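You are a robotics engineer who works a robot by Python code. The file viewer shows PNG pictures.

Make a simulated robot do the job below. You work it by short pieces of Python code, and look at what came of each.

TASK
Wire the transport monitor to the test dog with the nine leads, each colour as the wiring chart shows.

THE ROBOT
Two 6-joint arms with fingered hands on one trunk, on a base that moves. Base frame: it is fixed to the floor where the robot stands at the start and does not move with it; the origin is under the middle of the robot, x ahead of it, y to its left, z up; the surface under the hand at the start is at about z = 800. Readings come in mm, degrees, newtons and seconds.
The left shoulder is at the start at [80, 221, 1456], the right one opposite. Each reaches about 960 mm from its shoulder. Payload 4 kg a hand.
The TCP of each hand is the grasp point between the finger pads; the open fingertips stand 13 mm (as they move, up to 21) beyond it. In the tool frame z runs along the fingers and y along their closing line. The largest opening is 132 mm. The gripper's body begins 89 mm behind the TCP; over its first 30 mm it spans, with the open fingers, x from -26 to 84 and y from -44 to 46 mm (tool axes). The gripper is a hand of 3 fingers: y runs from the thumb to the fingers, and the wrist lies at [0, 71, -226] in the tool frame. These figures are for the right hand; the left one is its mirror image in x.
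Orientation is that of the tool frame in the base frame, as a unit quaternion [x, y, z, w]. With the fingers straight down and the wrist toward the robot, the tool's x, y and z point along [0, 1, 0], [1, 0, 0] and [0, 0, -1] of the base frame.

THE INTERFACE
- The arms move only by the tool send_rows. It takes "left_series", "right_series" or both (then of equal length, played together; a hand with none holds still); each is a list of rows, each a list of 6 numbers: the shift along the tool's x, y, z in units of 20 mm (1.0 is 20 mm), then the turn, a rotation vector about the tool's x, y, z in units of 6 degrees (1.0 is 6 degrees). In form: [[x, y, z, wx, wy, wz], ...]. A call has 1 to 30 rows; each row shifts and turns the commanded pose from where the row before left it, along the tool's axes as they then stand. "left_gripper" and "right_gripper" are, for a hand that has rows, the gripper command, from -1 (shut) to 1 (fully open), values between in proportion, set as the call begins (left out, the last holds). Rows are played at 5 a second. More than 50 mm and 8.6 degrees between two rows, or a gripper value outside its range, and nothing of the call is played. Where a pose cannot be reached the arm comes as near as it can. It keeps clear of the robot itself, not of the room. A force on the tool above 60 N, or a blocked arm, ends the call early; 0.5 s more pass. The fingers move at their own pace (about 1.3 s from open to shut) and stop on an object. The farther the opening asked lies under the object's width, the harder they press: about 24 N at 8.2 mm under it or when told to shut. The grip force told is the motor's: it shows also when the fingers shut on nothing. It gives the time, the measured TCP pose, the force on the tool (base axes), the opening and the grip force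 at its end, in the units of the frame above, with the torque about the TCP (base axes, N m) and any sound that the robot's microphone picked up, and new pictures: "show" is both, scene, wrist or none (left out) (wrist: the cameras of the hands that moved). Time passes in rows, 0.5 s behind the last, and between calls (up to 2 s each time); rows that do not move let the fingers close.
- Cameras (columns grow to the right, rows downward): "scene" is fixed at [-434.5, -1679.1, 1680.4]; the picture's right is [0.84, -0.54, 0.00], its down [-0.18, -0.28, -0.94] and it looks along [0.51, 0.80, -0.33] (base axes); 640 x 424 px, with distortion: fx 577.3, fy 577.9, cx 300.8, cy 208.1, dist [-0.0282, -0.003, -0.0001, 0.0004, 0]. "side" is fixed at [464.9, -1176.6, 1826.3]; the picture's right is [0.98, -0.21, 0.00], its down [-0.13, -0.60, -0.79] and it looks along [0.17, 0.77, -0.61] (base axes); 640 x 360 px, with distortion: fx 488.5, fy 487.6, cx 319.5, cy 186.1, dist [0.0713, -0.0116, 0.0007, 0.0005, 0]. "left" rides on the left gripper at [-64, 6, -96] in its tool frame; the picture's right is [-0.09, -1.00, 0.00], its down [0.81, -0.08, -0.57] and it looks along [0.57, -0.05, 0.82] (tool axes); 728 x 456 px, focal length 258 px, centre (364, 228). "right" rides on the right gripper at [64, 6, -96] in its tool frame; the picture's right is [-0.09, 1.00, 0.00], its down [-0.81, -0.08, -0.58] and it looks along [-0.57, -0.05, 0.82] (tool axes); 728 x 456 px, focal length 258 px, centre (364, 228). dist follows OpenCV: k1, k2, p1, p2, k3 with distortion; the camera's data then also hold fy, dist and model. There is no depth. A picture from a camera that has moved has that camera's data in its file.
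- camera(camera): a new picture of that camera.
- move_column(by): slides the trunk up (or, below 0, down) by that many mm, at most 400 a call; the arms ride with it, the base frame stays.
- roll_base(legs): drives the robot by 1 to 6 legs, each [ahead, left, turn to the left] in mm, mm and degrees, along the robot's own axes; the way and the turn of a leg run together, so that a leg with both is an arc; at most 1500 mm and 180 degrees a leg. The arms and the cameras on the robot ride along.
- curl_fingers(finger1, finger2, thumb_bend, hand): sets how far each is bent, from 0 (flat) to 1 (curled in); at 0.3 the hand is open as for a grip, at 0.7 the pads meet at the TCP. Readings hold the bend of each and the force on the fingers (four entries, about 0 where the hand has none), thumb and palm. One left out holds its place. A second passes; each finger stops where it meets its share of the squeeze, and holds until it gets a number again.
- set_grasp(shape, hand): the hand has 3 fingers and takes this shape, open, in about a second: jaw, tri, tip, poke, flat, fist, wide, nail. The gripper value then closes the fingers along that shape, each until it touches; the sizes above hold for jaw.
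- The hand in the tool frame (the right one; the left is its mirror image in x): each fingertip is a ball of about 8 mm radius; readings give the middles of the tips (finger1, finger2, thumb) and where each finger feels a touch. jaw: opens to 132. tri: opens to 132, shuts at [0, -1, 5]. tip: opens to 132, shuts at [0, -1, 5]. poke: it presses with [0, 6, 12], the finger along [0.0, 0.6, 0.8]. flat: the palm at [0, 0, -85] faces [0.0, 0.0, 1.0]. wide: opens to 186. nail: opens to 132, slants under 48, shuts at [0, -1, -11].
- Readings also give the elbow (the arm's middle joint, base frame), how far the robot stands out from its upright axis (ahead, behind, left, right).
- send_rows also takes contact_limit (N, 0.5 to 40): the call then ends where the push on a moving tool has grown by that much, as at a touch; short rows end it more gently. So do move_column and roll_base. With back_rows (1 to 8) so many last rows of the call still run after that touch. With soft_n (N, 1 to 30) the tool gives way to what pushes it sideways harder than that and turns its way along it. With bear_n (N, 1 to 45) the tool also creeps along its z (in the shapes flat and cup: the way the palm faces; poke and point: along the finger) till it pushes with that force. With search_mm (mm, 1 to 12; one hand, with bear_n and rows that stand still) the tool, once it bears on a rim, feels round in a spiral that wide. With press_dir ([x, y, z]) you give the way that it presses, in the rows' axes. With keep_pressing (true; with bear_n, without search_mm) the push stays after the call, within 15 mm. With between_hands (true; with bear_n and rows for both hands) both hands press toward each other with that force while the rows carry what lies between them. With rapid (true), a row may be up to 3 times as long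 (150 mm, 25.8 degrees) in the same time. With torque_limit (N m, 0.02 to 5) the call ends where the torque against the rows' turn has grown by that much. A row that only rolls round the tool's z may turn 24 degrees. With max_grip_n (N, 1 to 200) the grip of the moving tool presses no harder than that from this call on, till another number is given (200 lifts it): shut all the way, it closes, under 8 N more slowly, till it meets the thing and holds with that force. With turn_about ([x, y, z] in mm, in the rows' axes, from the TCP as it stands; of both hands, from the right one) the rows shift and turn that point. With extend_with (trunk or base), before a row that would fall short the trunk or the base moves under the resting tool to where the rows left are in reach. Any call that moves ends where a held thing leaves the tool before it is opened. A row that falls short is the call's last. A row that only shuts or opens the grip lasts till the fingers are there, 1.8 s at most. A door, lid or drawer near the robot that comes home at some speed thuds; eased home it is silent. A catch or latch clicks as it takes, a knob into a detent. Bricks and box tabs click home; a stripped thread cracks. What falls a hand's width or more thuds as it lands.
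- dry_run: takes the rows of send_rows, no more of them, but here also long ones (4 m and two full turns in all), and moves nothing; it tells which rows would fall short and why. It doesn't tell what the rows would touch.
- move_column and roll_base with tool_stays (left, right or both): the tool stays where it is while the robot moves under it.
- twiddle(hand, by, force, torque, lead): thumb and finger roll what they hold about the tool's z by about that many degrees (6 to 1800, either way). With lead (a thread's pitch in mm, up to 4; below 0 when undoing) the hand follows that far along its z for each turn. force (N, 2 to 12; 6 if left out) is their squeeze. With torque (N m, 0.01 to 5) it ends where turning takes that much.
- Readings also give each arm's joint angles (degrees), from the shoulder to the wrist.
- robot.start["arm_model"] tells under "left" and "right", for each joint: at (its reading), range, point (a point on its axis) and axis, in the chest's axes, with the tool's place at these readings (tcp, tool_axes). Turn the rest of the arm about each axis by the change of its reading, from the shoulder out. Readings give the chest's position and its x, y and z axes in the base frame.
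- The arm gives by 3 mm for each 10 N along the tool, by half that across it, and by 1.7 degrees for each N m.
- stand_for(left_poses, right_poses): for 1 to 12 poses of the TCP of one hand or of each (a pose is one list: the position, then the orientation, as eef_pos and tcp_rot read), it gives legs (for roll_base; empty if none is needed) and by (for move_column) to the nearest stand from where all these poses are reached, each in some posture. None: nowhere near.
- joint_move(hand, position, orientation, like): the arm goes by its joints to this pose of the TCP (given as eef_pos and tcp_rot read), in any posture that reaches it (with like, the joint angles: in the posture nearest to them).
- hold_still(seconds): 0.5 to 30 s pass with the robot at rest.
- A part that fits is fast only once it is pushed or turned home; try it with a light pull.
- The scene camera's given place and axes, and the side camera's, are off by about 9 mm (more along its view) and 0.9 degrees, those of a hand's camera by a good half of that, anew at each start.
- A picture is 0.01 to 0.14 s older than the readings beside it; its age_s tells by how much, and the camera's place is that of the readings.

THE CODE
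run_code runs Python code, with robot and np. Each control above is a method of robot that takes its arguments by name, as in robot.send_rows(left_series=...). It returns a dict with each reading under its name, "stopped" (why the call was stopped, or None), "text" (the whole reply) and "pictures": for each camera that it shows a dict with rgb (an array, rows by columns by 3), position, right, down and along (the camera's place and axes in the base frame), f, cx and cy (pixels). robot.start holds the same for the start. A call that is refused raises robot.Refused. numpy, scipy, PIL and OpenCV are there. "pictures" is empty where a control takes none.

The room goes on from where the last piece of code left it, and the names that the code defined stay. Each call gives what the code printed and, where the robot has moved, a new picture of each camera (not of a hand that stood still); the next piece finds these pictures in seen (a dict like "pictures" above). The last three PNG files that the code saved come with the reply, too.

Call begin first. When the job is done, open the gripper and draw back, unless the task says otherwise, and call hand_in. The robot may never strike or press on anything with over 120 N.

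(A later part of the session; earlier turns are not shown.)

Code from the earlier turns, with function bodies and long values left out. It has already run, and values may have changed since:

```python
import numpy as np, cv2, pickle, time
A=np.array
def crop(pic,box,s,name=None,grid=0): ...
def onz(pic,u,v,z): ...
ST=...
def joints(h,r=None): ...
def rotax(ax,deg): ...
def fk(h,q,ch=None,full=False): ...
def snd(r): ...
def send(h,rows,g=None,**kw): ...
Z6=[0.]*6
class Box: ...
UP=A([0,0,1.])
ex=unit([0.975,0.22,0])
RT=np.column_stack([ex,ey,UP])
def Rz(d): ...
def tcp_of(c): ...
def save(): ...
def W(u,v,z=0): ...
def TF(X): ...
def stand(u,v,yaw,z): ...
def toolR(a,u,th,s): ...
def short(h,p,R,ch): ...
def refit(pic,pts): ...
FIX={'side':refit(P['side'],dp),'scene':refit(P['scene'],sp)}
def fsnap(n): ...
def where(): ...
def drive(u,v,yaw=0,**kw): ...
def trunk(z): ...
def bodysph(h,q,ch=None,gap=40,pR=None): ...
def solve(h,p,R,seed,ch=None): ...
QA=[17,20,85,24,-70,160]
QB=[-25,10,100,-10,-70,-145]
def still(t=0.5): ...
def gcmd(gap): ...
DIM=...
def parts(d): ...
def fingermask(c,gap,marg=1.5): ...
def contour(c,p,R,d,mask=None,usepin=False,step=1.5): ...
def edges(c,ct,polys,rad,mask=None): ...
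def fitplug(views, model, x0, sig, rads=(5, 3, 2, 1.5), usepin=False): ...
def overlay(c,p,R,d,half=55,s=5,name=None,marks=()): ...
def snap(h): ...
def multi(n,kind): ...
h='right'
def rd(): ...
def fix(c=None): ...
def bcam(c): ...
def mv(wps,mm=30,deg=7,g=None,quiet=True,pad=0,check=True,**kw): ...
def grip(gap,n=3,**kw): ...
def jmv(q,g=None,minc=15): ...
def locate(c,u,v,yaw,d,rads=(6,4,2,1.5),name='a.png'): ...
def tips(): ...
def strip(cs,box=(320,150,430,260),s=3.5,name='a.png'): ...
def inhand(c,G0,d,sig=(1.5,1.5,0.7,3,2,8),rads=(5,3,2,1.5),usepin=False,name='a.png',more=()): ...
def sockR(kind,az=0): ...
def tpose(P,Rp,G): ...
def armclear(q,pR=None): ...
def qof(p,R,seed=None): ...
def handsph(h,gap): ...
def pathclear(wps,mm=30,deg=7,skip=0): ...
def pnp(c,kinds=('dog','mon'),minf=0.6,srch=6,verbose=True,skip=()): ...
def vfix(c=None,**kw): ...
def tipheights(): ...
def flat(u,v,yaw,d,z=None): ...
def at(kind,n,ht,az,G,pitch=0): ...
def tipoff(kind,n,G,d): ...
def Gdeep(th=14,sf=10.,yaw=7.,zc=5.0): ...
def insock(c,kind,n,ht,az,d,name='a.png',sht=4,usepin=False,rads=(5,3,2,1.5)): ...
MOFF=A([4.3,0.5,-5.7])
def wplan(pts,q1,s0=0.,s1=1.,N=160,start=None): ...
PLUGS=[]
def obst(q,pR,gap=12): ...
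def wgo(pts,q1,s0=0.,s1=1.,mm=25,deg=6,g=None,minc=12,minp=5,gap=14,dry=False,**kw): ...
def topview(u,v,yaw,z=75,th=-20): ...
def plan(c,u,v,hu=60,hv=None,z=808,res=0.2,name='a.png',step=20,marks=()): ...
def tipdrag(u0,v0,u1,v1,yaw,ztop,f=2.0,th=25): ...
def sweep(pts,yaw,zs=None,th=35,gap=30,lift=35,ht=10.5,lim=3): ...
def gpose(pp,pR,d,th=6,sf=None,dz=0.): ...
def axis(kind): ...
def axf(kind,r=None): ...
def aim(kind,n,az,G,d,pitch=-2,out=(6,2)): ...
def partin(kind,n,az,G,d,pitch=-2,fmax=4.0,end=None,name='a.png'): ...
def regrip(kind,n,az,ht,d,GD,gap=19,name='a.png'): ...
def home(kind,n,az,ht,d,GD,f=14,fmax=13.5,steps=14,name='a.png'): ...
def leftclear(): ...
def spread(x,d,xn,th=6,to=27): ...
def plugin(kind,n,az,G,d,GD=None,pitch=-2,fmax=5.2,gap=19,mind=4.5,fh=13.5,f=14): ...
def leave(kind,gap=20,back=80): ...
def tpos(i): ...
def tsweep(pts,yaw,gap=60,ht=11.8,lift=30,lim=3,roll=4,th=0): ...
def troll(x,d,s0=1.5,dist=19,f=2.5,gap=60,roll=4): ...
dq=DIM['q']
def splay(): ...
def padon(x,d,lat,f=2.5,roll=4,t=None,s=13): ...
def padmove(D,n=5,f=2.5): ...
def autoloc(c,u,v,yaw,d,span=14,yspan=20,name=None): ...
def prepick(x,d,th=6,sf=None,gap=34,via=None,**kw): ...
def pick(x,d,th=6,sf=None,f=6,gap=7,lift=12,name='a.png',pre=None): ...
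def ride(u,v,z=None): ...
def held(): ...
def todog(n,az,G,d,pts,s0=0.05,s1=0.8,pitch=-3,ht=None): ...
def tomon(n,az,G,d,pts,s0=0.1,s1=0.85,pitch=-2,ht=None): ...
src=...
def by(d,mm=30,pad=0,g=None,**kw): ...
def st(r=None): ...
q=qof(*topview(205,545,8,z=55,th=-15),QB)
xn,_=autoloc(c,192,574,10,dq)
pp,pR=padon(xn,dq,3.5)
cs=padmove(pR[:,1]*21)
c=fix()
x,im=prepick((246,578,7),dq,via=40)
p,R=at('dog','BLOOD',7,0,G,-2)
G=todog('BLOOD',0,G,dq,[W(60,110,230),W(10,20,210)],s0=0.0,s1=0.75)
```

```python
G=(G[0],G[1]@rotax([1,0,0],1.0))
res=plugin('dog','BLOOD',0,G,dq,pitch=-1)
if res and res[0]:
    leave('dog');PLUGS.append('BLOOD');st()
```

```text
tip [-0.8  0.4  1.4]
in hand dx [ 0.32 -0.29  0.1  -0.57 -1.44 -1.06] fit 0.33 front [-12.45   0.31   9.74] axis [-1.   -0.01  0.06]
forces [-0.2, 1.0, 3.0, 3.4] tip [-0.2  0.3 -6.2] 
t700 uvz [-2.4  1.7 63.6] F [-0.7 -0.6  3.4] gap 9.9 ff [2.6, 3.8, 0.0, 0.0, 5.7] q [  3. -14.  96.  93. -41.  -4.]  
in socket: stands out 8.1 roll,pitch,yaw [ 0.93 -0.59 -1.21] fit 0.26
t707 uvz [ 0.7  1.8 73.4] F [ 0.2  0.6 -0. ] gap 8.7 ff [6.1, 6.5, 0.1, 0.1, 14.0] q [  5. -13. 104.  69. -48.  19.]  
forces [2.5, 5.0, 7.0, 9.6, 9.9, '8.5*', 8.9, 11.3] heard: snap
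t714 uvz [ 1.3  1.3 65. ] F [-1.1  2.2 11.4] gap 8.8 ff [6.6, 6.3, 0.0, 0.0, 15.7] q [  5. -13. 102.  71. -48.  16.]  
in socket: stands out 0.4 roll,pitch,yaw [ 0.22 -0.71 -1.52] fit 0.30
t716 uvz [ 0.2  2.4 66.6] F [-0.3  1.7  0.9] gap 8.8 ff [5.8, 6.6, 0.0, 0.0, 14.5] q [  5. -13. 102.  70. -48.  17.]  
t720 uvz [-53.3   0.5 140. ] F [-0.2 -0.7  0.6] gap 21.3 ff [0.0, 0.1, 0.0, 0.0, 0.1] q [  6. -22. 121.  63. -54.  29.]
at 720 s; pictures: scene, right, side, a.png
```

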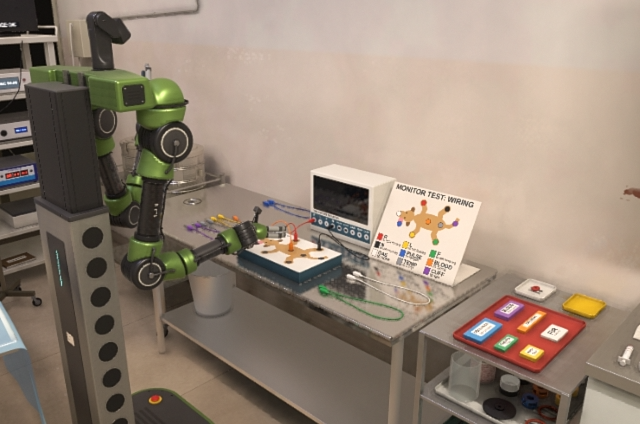

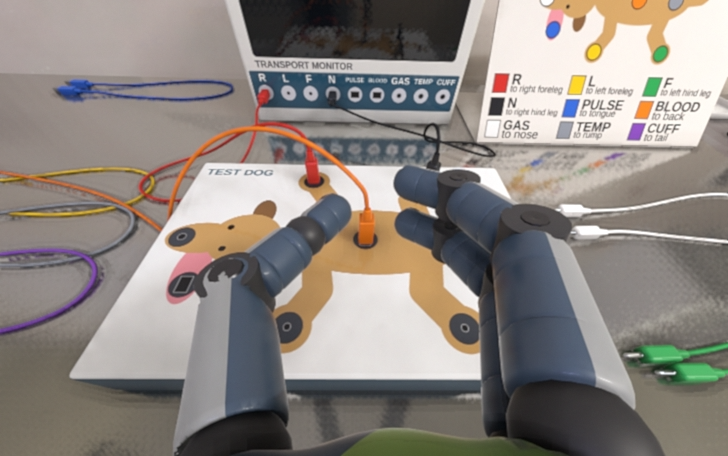

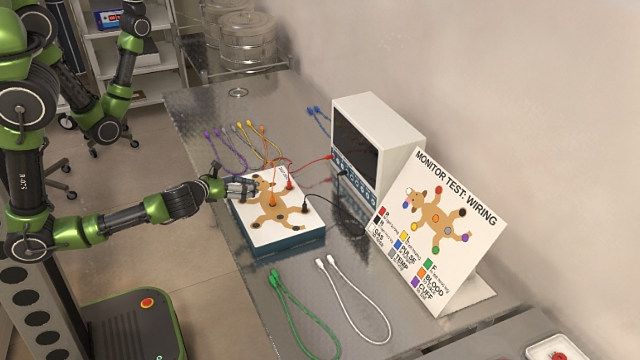

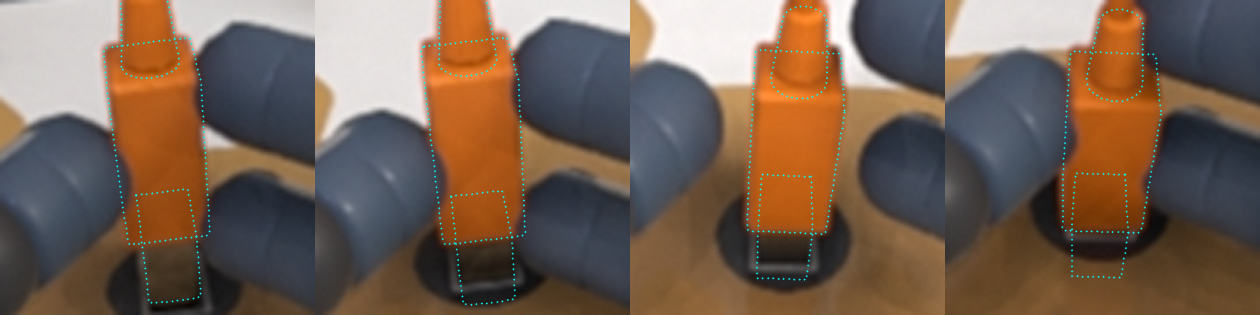

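```python
X=TF(onz(FIX['side'],262,128.5,806));print(X)
by(UP*80)
ride(-440,300,1350)
q=qof(*topview(X[0],X[1]-25,-18,z=55,th=-15),QB);print(q)
wgo([W(100,330,240),W(X[0],X[1]-30,170)],q,0.05,0.8,g=gcmd(90),gap=90)
c=fix();plan(c,X[0],X[1]-10,50,60);
```

```text
[146.02 498.6    6.  ]
base [-436.52  303.42   -0.32]  
[ -46.09   51.11   34.23  -42.23  -80.67 -116.2 ]
wgo clearance (75.6, 'table', 'hand0') (70.3, 'plugR', 'hand11') min|j5| 61 elbow z 972
at 734 s; pictures: scene, right, left, side, a.png
```

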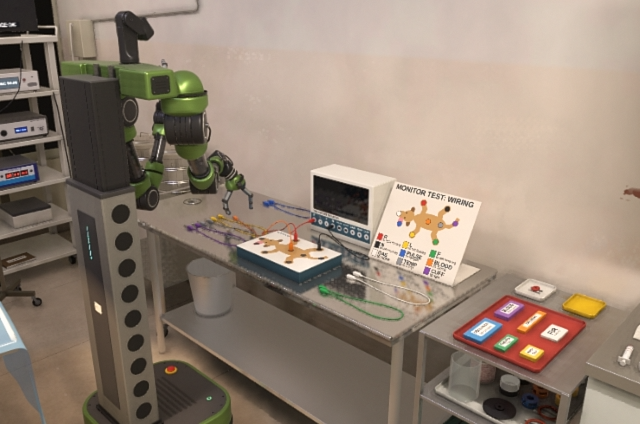

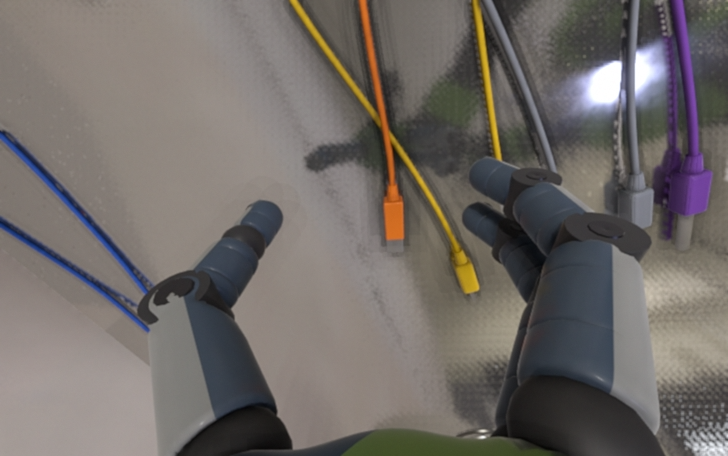

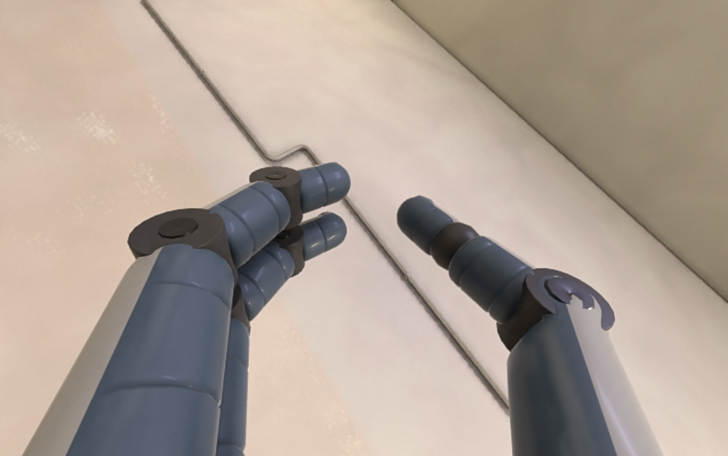

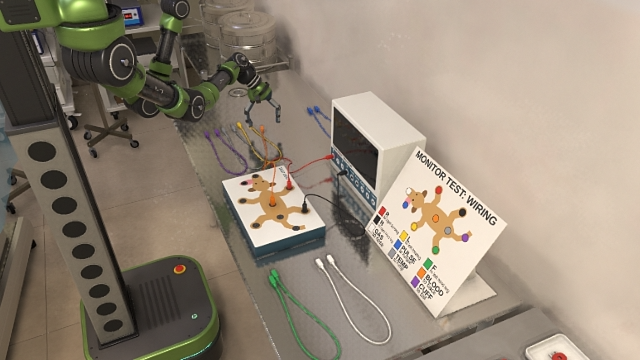

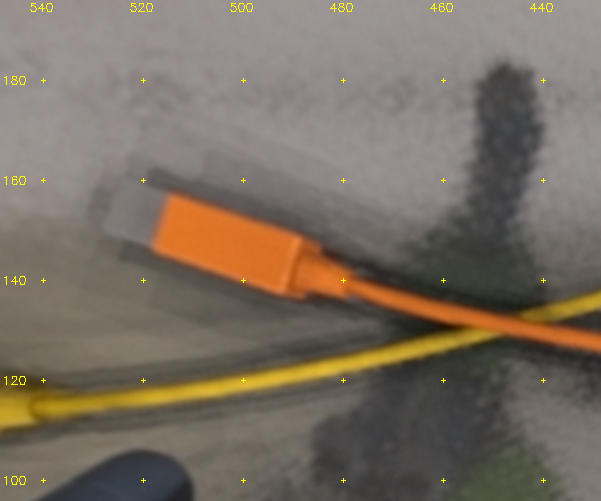

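```python
dw=dict(dq);dw.update(pw=11.7,ph=8.)
x,im=prepick((151.5,516.5,-19),dw,via=40)
G=pick(x,dw,pre=im,name='b.png',gap=5.5)
G=tomon('BLOOD',0,G,dw,[W(150,480,120),W(170,300,230),W(190,20,230)],s0=0.15,s1=0.8,pitch=-2)
```

```text
match [  0.79 152.5  518.   -18.  ]
plug [152.   516.13 -18.63] fit 0.26
t740 uvz [148.4 504.9  14.7] F [-0.9 -0.6  0.7] gap 16.8 ff [0.0, 0.0, 0.0, 0.0, 0.6] q [ -44.   38.   53.  -33.  -70. -109.] STOP:touch 
touch 0.9 over plan
[0.1, 0.1, 0.0, 0.1, 2.2, 0.1] [None, None, [4.7, -19.2, 14.7]]
in hand dx [-0.16  0.59  0.14  0.11 -0.03  0.05] fit 0.27 front [-12.24   0.44  10.81] axis [-0.99  0.    0.1 ]
t743 uvz [148.1 504.1  24.5] F [0.1 0.2 0.1] gap 9.3 ff [2.8, 3.3, 0.1, 0.0, 6.1] q [ -44.   38.   55.  -32.  -72. -111.]  
   tips [[11.4, 11.8, 4.9], [-12.0, 12.4, 5.3], [0.1, -13.5, 3.8]] touch [[12.5, 6.2, 5.2], [-11.6, 6.8, 5.1], [0.5, -5.5, 4.5]] gf 5.7
in hand dx [-0.14  0.34  0.23 -0.29 -0.36  0.28] fit 0.36 front [-12.13   0.45  10.47] axis [-0.99  0.01  0.1 ]
at depth [  4.  36.  63. -37. -90. -94.] {'tips': (0, 'mon'), 'fing': (0, 'mon'), 'body': (6, 'mon'), 'wrist': (7, 'mon'), 'fore': (10, 'mon'), 'elbow': (143, 'dog'), 'upper': (160, 'dog')} (59.1, 'plugBLOOD', 'elbow43')
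wgo clearance (52.0, 'mon', 'hand10') (45.4, 'plugBLOOD', 'elbow43') min|j5| 72 elbow z 987
t755 uvz [219.4 -20.   54. ] F [ 0.4  0.2 -0.3] gap 9.3 ff [2.9, 3.0, 0.1, 0.0, 6.1] q [  4.  27.  78. -37. -93. -97.]  
pnp ['mR', 'mL', 'mPULSE', 'mBLOOD', 'mGAS'] shift [ 0.1  1.2 -0.1] [0.01 0.   0.  ] maxres 0.11
in hand dx [-0.07 -0.51  0.24  0.73 -0.67 -0.32] fit 0.28 front [-12.11  -0.14  10.  ] axis [-1.    0.    0.09]
at 755 s; pictures: scene, right, side, b.png, a.png
```

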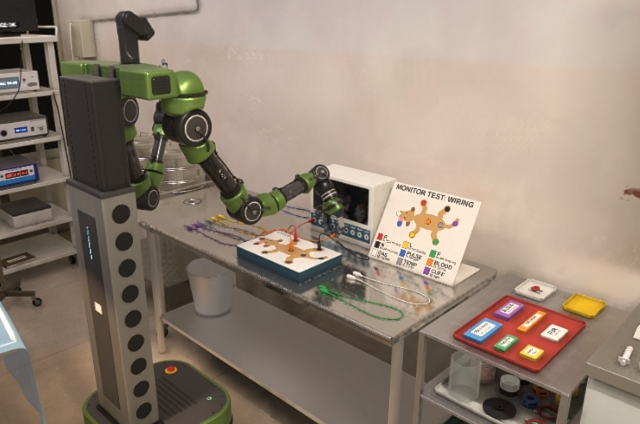

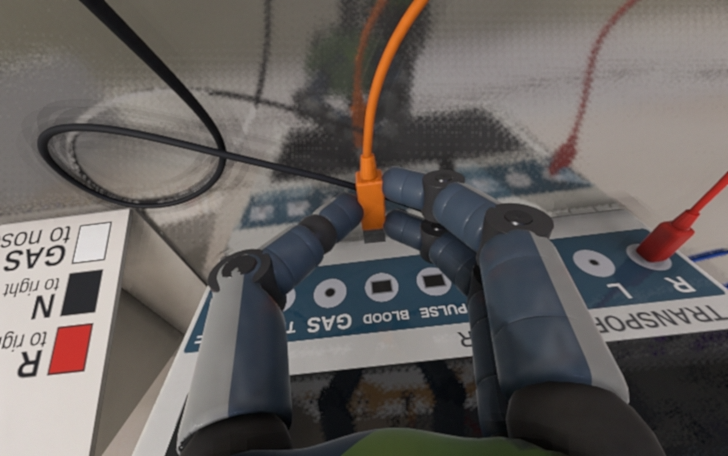

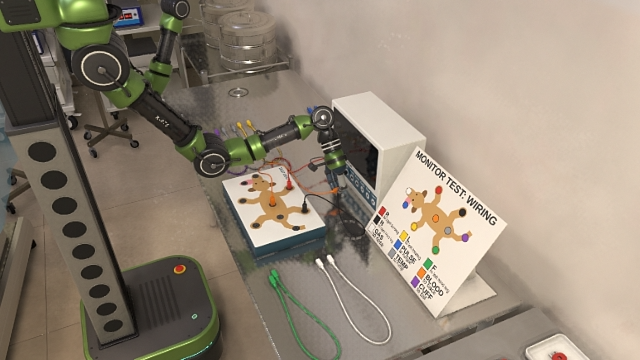

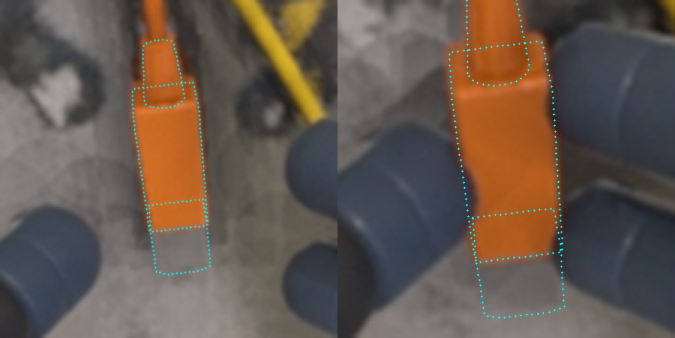

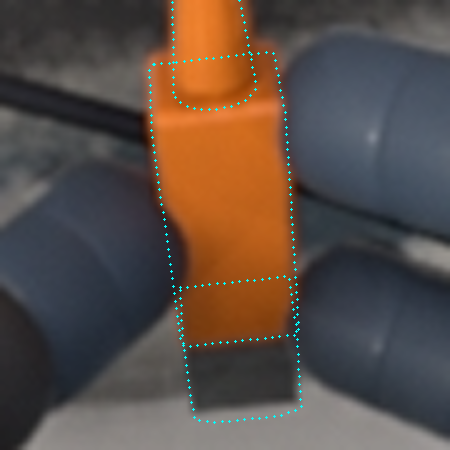

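```python
G=(G[0]+A([-0.3,0,0.5]),G[1])
res=plugin('mon','BLOOD',0,G,dw,pitch=-2,gap=17)
if res and res[0]:
    leave('mon');st()
    crop(fsnap('side'),(190,90,400,270),4.5,'b.png')
```

```text
tip [-1.5  0.3  0.1]
in hand dx [-0.76  0.32  0.17  0.11 -1.55  0.47] fit 0.31 front [-11.7    0.34   9.79] axis [-1.    0.01  0.06]
forces [0.0, 0.2, 1.7, 2.9, 2.8] tip [4.1 0.3 1.3] 
t763 uvz [267.2 -19.5  57.5] F [-2.8  0.1  0.1] gap 9.2 ff [3.9, 3.0, 0.1, 0.1, 6.6] q [  4.  37.  62. -38. -90. -94.]
at 763 s; pictures: scene, right, side, a.png
```

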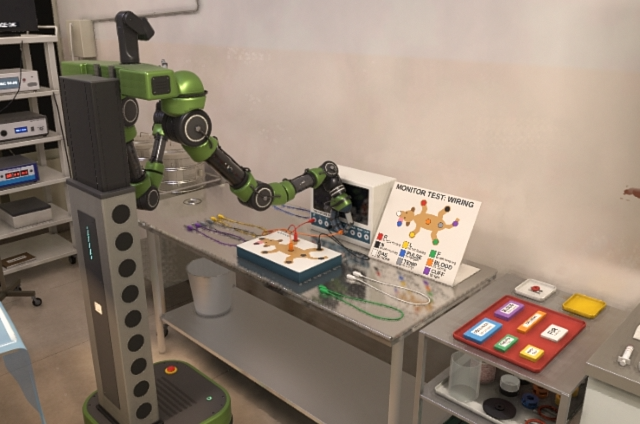

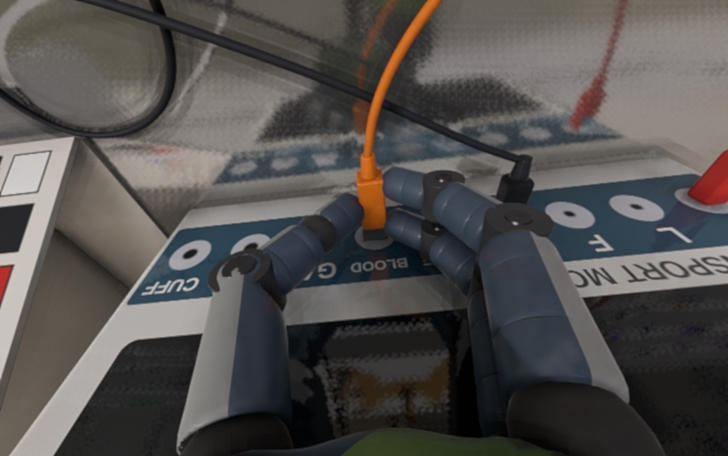

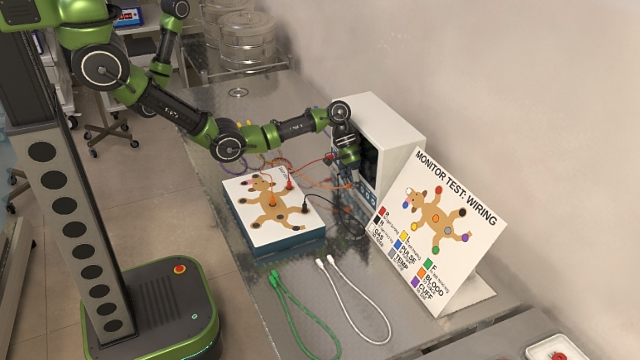

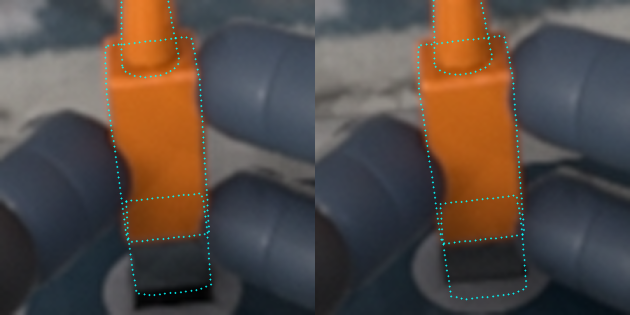

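```python
src = open('h22.py').read().replace("end=20.5+G[0][0]+0.5","end=20.5+G[0][0]-1.2")
open('h22.py','w').write(src); exec(src)
src = r'''
def finish(kind,n,az,G,d,GD=None,gap=17,extra=2,fh=13.5,f=14):
    GD=GD or Gdeep();a=axis(kind)
    for k in range(extra):
        if axf(kind)>5:break
        by(a*1.2,pad=3);print('f %.1f'%axf(kind),end=' ')
    c=vfix(verbose=False);G2,im=inhand(c,G,d,sig=(1.5,1.5,0.5,3,2,4),name=None);ht=d['pl']-float((tipoff(kind,n,G2,d)@RT.T)@a)
    xs=regrip(kind,n,az,ht,d,GD,gap,name='b.png')
    if abs(xs[0]-ht)<2.5:return home(kind,n,az,xs[0],d,GD,f=f,fmax=fh)
'''
open('h30.py','w').write(src); exec(src)
res=finish('mon','BLOOD',0,G,dw)
if res and res[0]:
    leave('mon');st()
    crop(fsnap('side'),(190,90,400,270),4.5,'b.png')
```

```text
f 4.7 f 3.8 in hand dx [-0.91  0.37  0.17 -0.43 -1.4   0.35] fit 0.31 front [-11.55   0.35   9.82] axis [-1.    0.01  0.06]
in socket: stands out 7.2 roll,pitch,yaw [-1.16 -0.43 -4.6 ] fit 0.25
t772 uvz [259.4 -19.6  52.6] F [-0.2  0.1  0.1] gap 8.3 ff [5.1, 3.8, 0.0, 0.0, 9.1] q [  3.  28.  74. -39. -82. -97.]  
forces [3.7, 6.3, 8.2, 11.1, '8.3*', 8.6, 12.2] heard: snap
t778 uvz [268.1 -20.3  52.3] F [-12.2   0.3   1.3] gap 8.3 ff [10.3, 6.5, 0.0, 0.1, 13.7] q [  3.  30.  71. -39. -81. -96.]  
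in socket: stands out 0.6 roll,pitch,yaw [-0.59 -0.33  0.11] fit 0.29
t781 uvz [267.  -20.4  53.3] F [ 0.9 -0.8  0.3] gap 8.3 ff [6.1, 5.4, 0.1, 0.1, 13.1] q [  3.  29.  73. -39. -82. -96.]  
t784 uvz [222.2 -20.1 130.1] F [0.4 1.  0.2] gap 20.8 ff [0.0, 0.1, 0.0, 0.1, 0.0] q [   4.   25.   93.  -38.  -94. -106.]
at 784 s; pictures: scene, right, side, a.png, b.png
```

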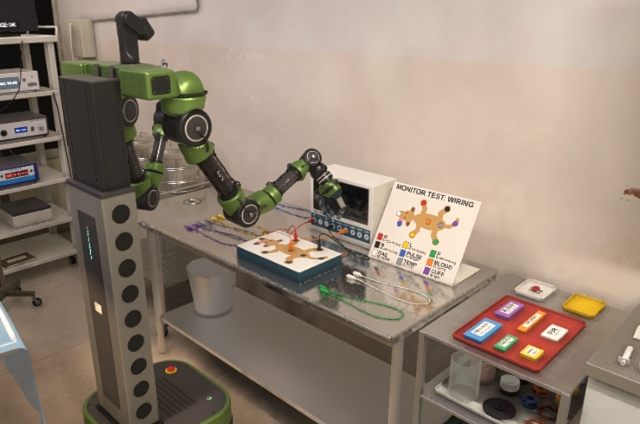

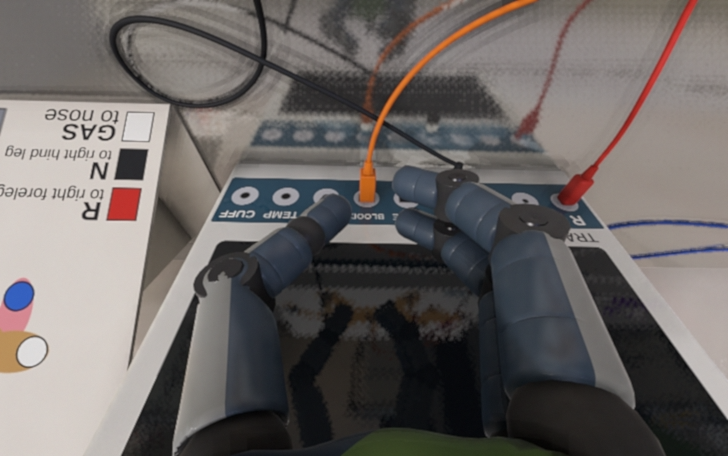

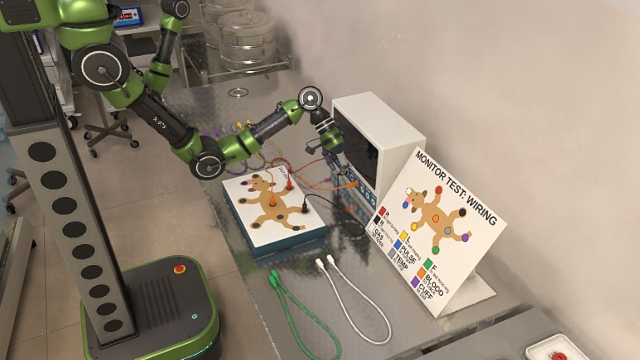

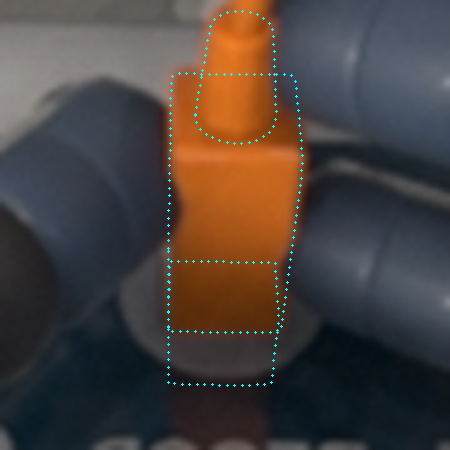

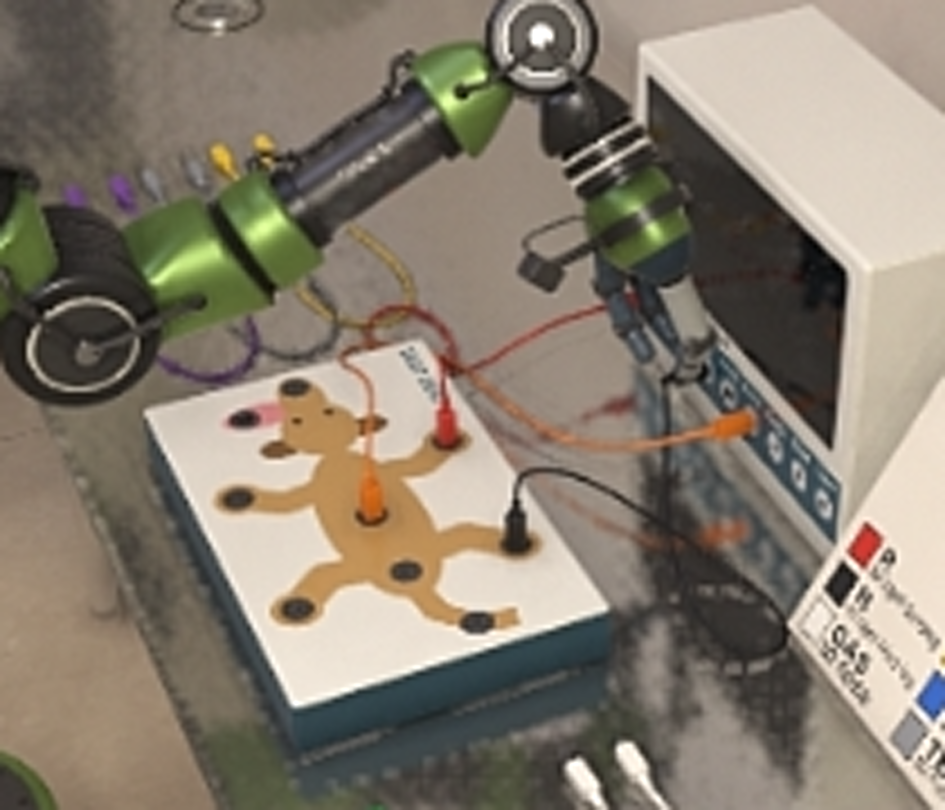

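```python
dg=DIM['g'];gp,gR=gpose(*flat(80,-239,0,dg),dg,7,5);Gg=(gR.T@(flat(80,-239,0,dg)[0]-gp),gR.T@flat(80,-239,0,dg)[1])
p,R=at('mon','GAS',3,0,Gg,-2)
for ub,vb,z in[(-425,-100,1280),(-425,-130,1260),(-425,-160,1240)]:
    ch=stand(ub,vb,0,z);print(ub,vb,z,short('right',gp-MOFF,gR,ch),'|',short('right',p-MOFF,R,ch))
```

```text
-425 -100 1280 [-5, 1, 119, 2, -82, -172]c66 | [-29, 51, 48, -38, -108, -66]c11 [-29, 51, 48, 142, 108, 114]c11
-425 -130 1260 [-10, 3, 120, -1, -86, -167]c53 | [-32, 55, 43, -38, -109, -64]c11 [-32, 55, 43, 142, 109, 116]c11
-425 -160 1240 [-15, 6, 121, -4, -89, -164]c37 | [-34, 61, 35, -37, -108, -61]c12 [-34, 61, 35, 143, 108, 119]c11
at 784 s; pictures: none, as the robot has not moved
```

```python
q=A([0,5,125,-15,-85,-140.]);print(TF(fk(h,q)[0]))
wgo([W(180,-10,220)],q,0.1,1,g=gcmd(80),gap=80)
ride(-428,-135,1268);print(leftclear())
q=qof(*topview(70,-265,-8,z=55,th=-15),QB);print(q)
wgo([W(70,-290,150)],q,0,0.8,gap=80)
ST.name='GAS';c=fix();plan(c,60,-255,55,50);
```

```text
[107.49  80.75 160.38]
wgo clearance (59.9, 'mon', 'hand20') (24.9, 'plugR', 'hand0') min|j5| 85 elbow z 979
base [-424.21 -132.68    0.18]  
77.08910839262438
[ -23.58    7.95  118.68  -30.48  -95.02 -165.39]
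wgo clearance (55.1, 'table', 'hand10') (130.6, 'plugN', 'hand33') min|j5| 85 elbow z 899
at 794 s; pictures: scene, right, left, side, a.png
```

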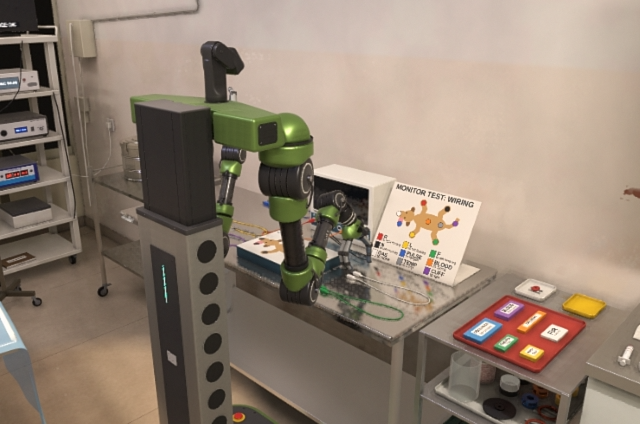

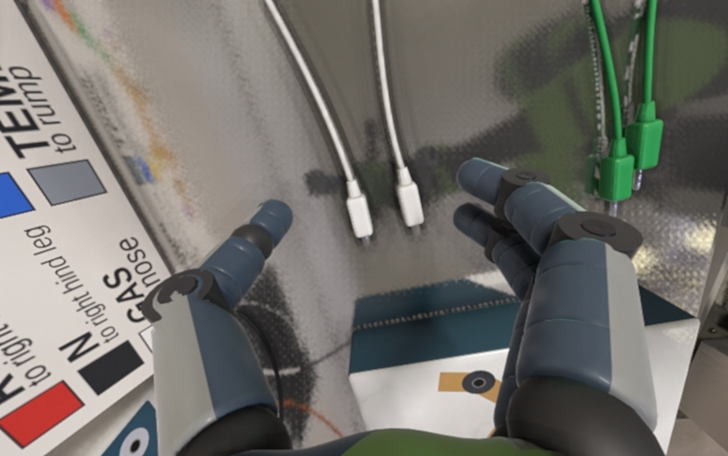

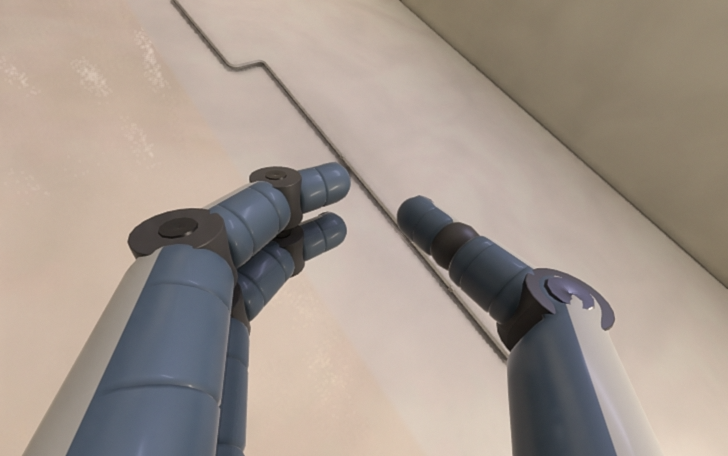

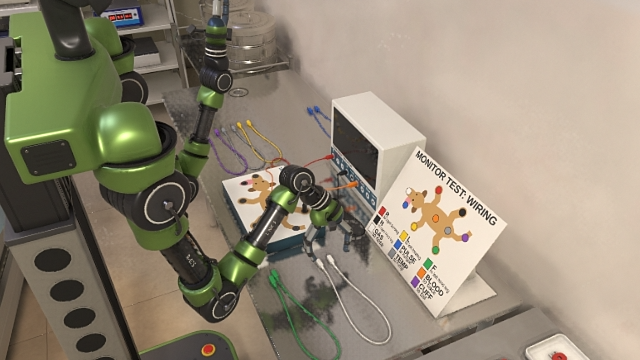

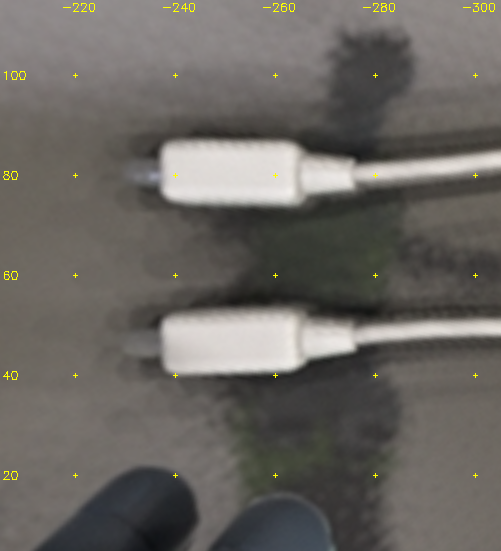

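```python
x,im=prepick((80.5,-238,0),dg,th=7,sf=5)
G=pick(x,dg,th=7,sf=5,pre=im,name='b.png',gap=4.5)
c0=snap(h);still(8);held();c1=snap(h);strip([c0,c1],s=3)
```

```text
match [   0.91   82.5  -236.     -2.  ]
plug [  82.49 -237.68   -1.04] fit 0.40
t800 uvz [  81.7 -254.2   13.6] F [-0.3 -0.9 -0.3] gap 15.2 ff [0.0, 0.0, 0.1, 0.1, 0.2] q [ -11.    3.  118.   -2.  -84. -166.] STOP:touch 
touch -0.2 over plan
[0.1, 0.0, 0.1, 0.1, 2.1, 0.1] [None, None, [5.2, -17.9, 14.5]]
in hand dx [-0.04 -0.02  0.2   0.06 -0.07 -0.61] fit 0.39 front [-16.19  -0.42  11.52] axis [-0.99 -0.01  0.12]
t804 uvz [  79.1 -255.1   24.9] F [-0.1  0.3  0.1] gap 9.9 ff [2.5, 2.7, 0.1, 0.0, 5.2] q [ -11.    4.  119.   -2.  -85. -166.]  
   tips [[11.7, 12.4, 5.9], [-12.3, 12.0, 5.0], [0.7, -13.0, 3.7]] touch [[11.3, 6.7, 5.6], [-11.0, 6.7, 5.1], [0.2, -6.2, 4.3]] gf 5.5
in hand dx [ 0.62  0.24 -0.03  0.05  0.19 -1.69] fit 0.52 front [-16.79  -0.44  11.66] axis [-0.99 -0.04  0.12]
at 812 s; pictures: scene, right, side, b.png, a.png
```

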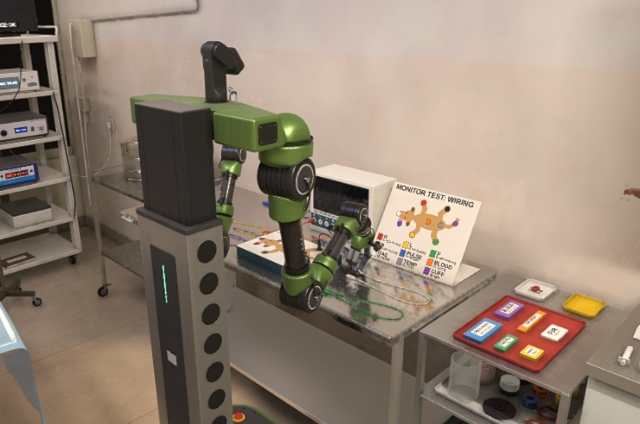

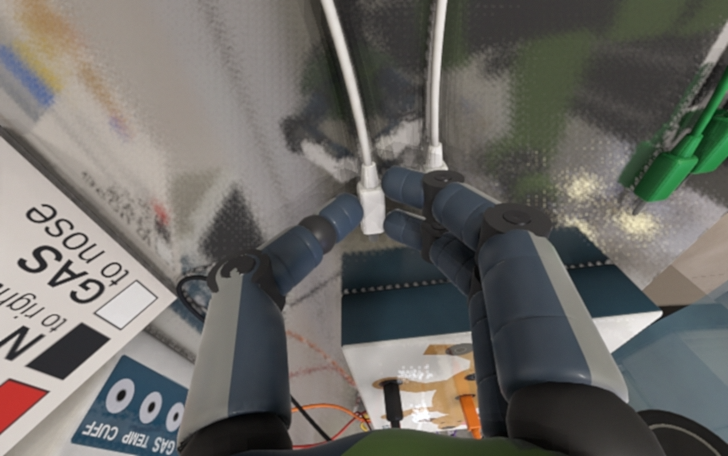

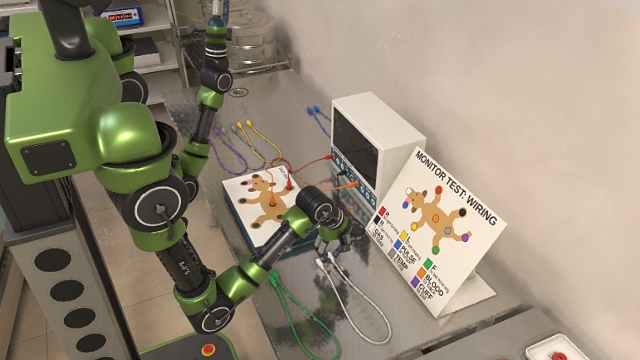

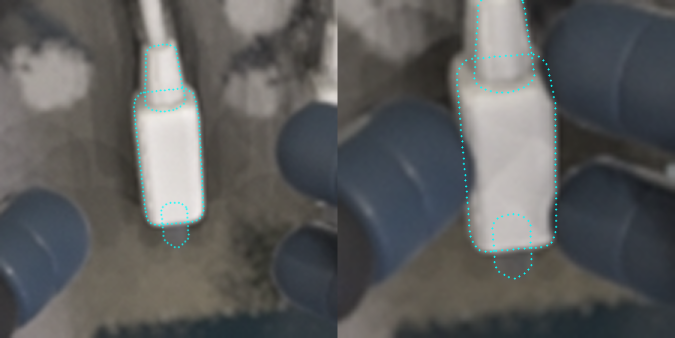

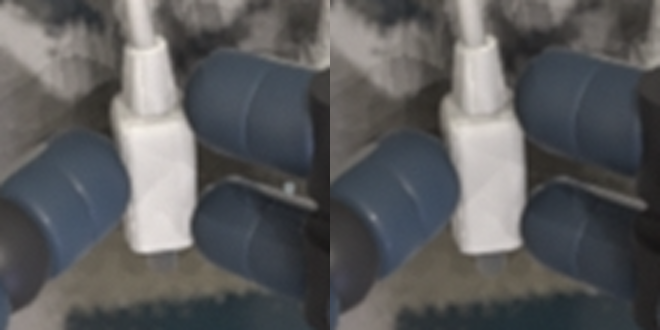

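```python
G=tomon('GAS',0,G,dg,[W(90,-262,110),W(170,-200,190),W(205,-70,180)],s0=0.0,s1=0.65,pitch=-2,ht=45)
```

```text
at depth [ -32.   55.   41.  -38. -106.  -65.] {'tips': (6, 'mon'), 'fing': (7, 'mon'), 'body': (15, 'mon'), 'wrist': (18, 'mon'), 'fore': (21, 'mon'), 'elbow': (156, 'dog'), 'upper': (181, 'dog')} (76.2, 'plugN', 'hand34')
wgo clearance (43.6, 'mon', 'hand10') (33.6, 'plugN', 'hand34') min|j5| 86 elbow z 899
t822 uvz [225.4 -52.8  55.5] F [0.2 0.1 0. ] gap 9.5 ff [2.2, 2.3, 0.0, 0.0, 4.6] q [ -34.   46.   58.  -40. -113.  -69.]  
pnp ['mR', 'mL', 'mF', 'mBLOOD', 'mGAS', 'mTEMP'] shift [-0.4  0.9  0.3] [0.05 0.01 0.03] maxres 0.09
in hand dx [-0.52 -1.03 -0.28 -0.63  0.1   1.99] fit 0.46 front [-16.21  -0.83  11.89] axis [-0.99 -0.01  0.13]
at 822 s; pictures: scene, right, side, a.png
```

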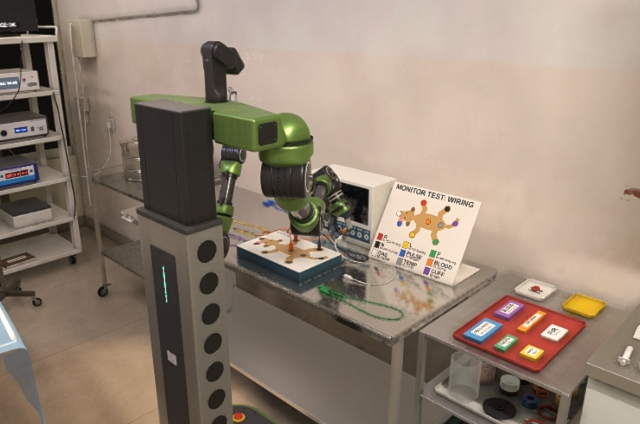

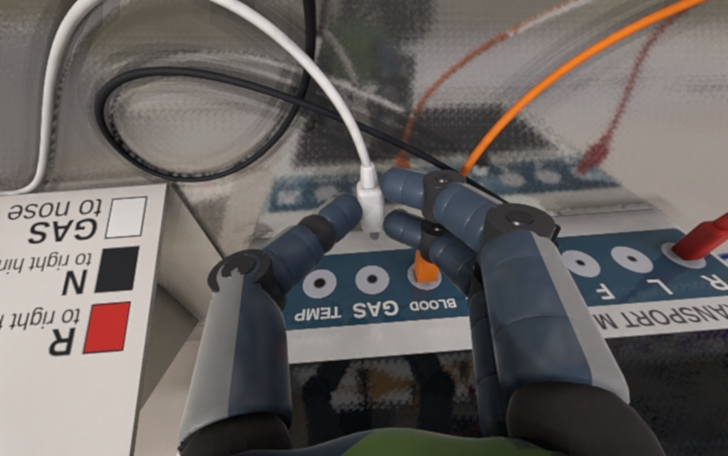

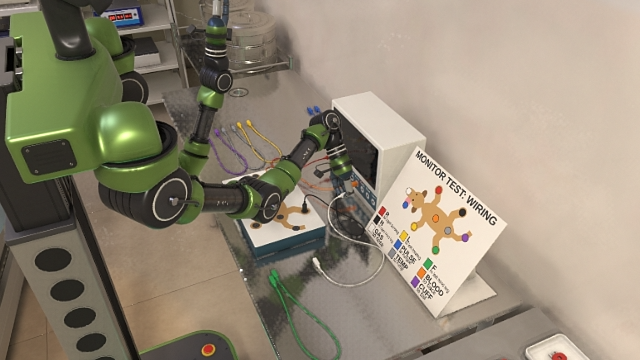

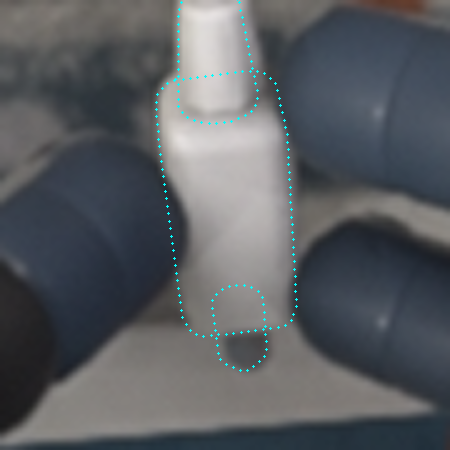

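```python
G=(G[0]+A([0,0.5,-0.3]),G[1])
res=plugin('mon','GAS',0,G,dg,GD=Gdeep(zc=6.5,yaw=5),pitch=-1,gap=16,mind=4)
if res and res[0]:
    leave('mon',gap=16);st()
    crop(fsnap('side'),(220,130,430,310),4.5,'b.png')
```

```text
tip [-1.9  0.4 -0.3]
in hand dx [-0.2  -0.32 -0.4   0.06  1.48  0.97] fit 0.44 front [-15.89  -0.39  12.42] axis [-0.99  0.01  0.15]
forces [1.4, 3.6, 4.7, 6.3] tip [ 4.3 -0.2 -0.9] 
t828 uvz [266.9 -54.5  56.8] F [-6.3 -0.2  0.8] gap 9.0 ff [2.7, 3.1, 0.0, 0.1, 5.5] q [ -31.   57.   38.  -37. -106.  -63.]  
in socket: stands out 5.9 roll,pitch,yaw [-0.65  0.09  1.25] fit 0.36
t834 uvz [260.9 -55.5  51.9] F [-0.4 -0.8  0.2] gap 7.5 ff [6.9, 6.4, 0.0, 0.1, 14.7] q [ -34.   50.   49.  -44. -106.  -66.]  
forces [4.2, 7.5, 9.0, 9.6, '8.8*', 12.1] heard: snap
t840 uvz [266.8 -53.9  52.9] F [-12.1  -2.5   1.2] gap 7.7 ff [7.7, 6.9, 0.0, 0.0, 16.5] q [ -34.   52.   44.  -43. -104.  -65.]  
in socket: stands out 0.3 roll,pitch,yaw [-1.39 -0.88 -2.49] fit 0.55
t843 uvz [265.6 -55.2  52.3] F [-0.1 -1.4 -0.4] gap 7.6 ff [6.5, 7.0, 0.0, 0.0, 15.0] q [ -34.   51.   47.  -44. -105.  -65.]  
Traceback (most recent call last):
  File "code91", line 5, in <module>
    leave('mon',gap=16);st()
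    ~~~~~^^^^^^^^^^^^^^
RuntimeError: path not reachable e=18.8 jump=4 q=[ -36.11   46.94   68.19  -48.73 -115.    -76.77]
at 845 s; pictures: scene, right, side, a.png
```

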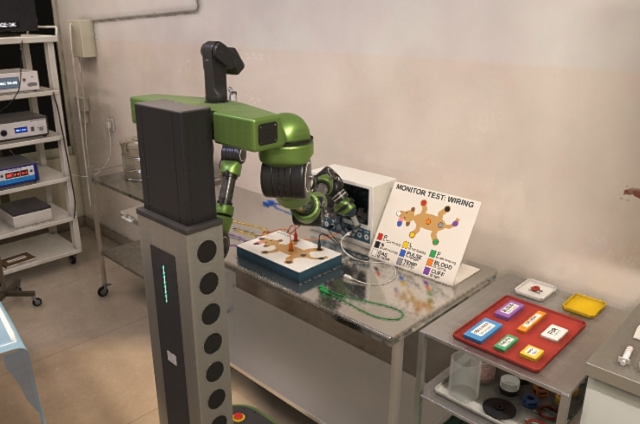

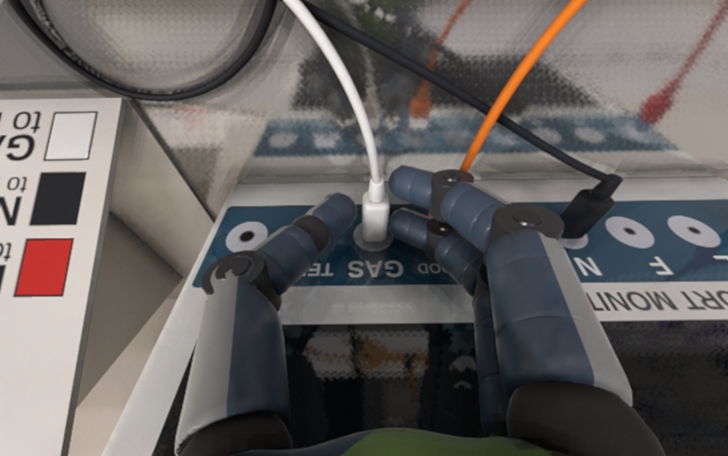

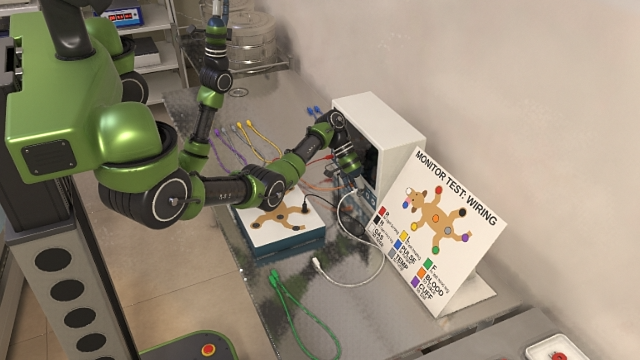

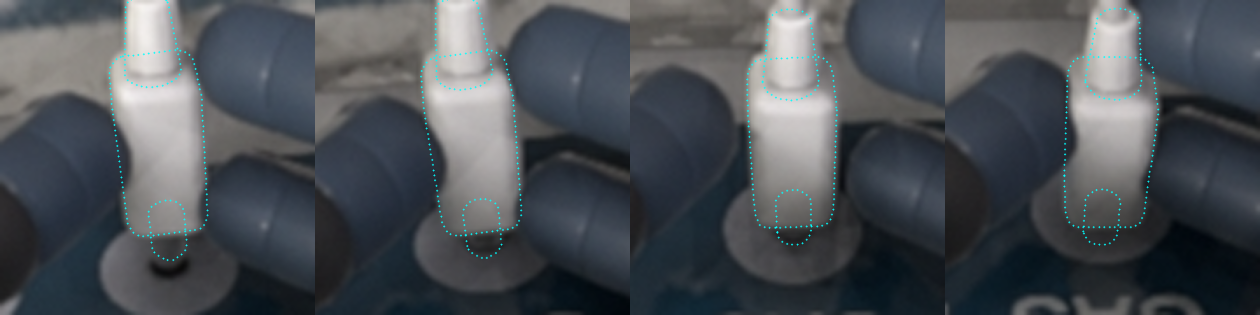

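```python
p,R=ST.B;mv((p-R[:,2]*30,R),mm=15)
trunk(1400);ST.B=rd();st()
QT=A([5,10,128,20,-65,60.]);print(TF(fk(h,QT)[0]))
wgo([W(190,-100,260)],QT,0.1,1,g=gcmd(80),gap=80)
ride(-560,250,1350)
X=TF(onz(FIX['side'],317,263,806));print(X)
q=qof(*topview(X[0]+5,X[1]-15,20,z=55,th=-15),QA);print(q)
wgo([W(X[0],X[1]-10,200)],q,0,0.8,gap=80)
c=fix();plan(c,X[0],X[1],55,55);
```

```text
t848 uvz [259.6 -55.6 212.4] F [ 0.4 -0.3 -0.1] gap 14.6 ff [0.0, 0.0, 0.0, 0.0, 0.0] q [ -34.   50.   54.  -45. -109.  -69.]  
[ 242.52 -415.26  435.12]
wgo clearance (42.8, 'mon', 'hand10') (135.8, 'plugN', 'hand34') min|j5| 65 elbow z 1029
base [-563.35  252.9     0.08]  
[  42.01 -250.43    6.  ]
[ 31.44  22.17  84.14  23.5  -71.06 122.58]
wgo clearance (74.6, 'table', 'hand10') (132.5, 'plugN', 'hand30') min|j5| 64 elbow z 986
at 866 s; pictures: scene, right, left, side, a.png
```

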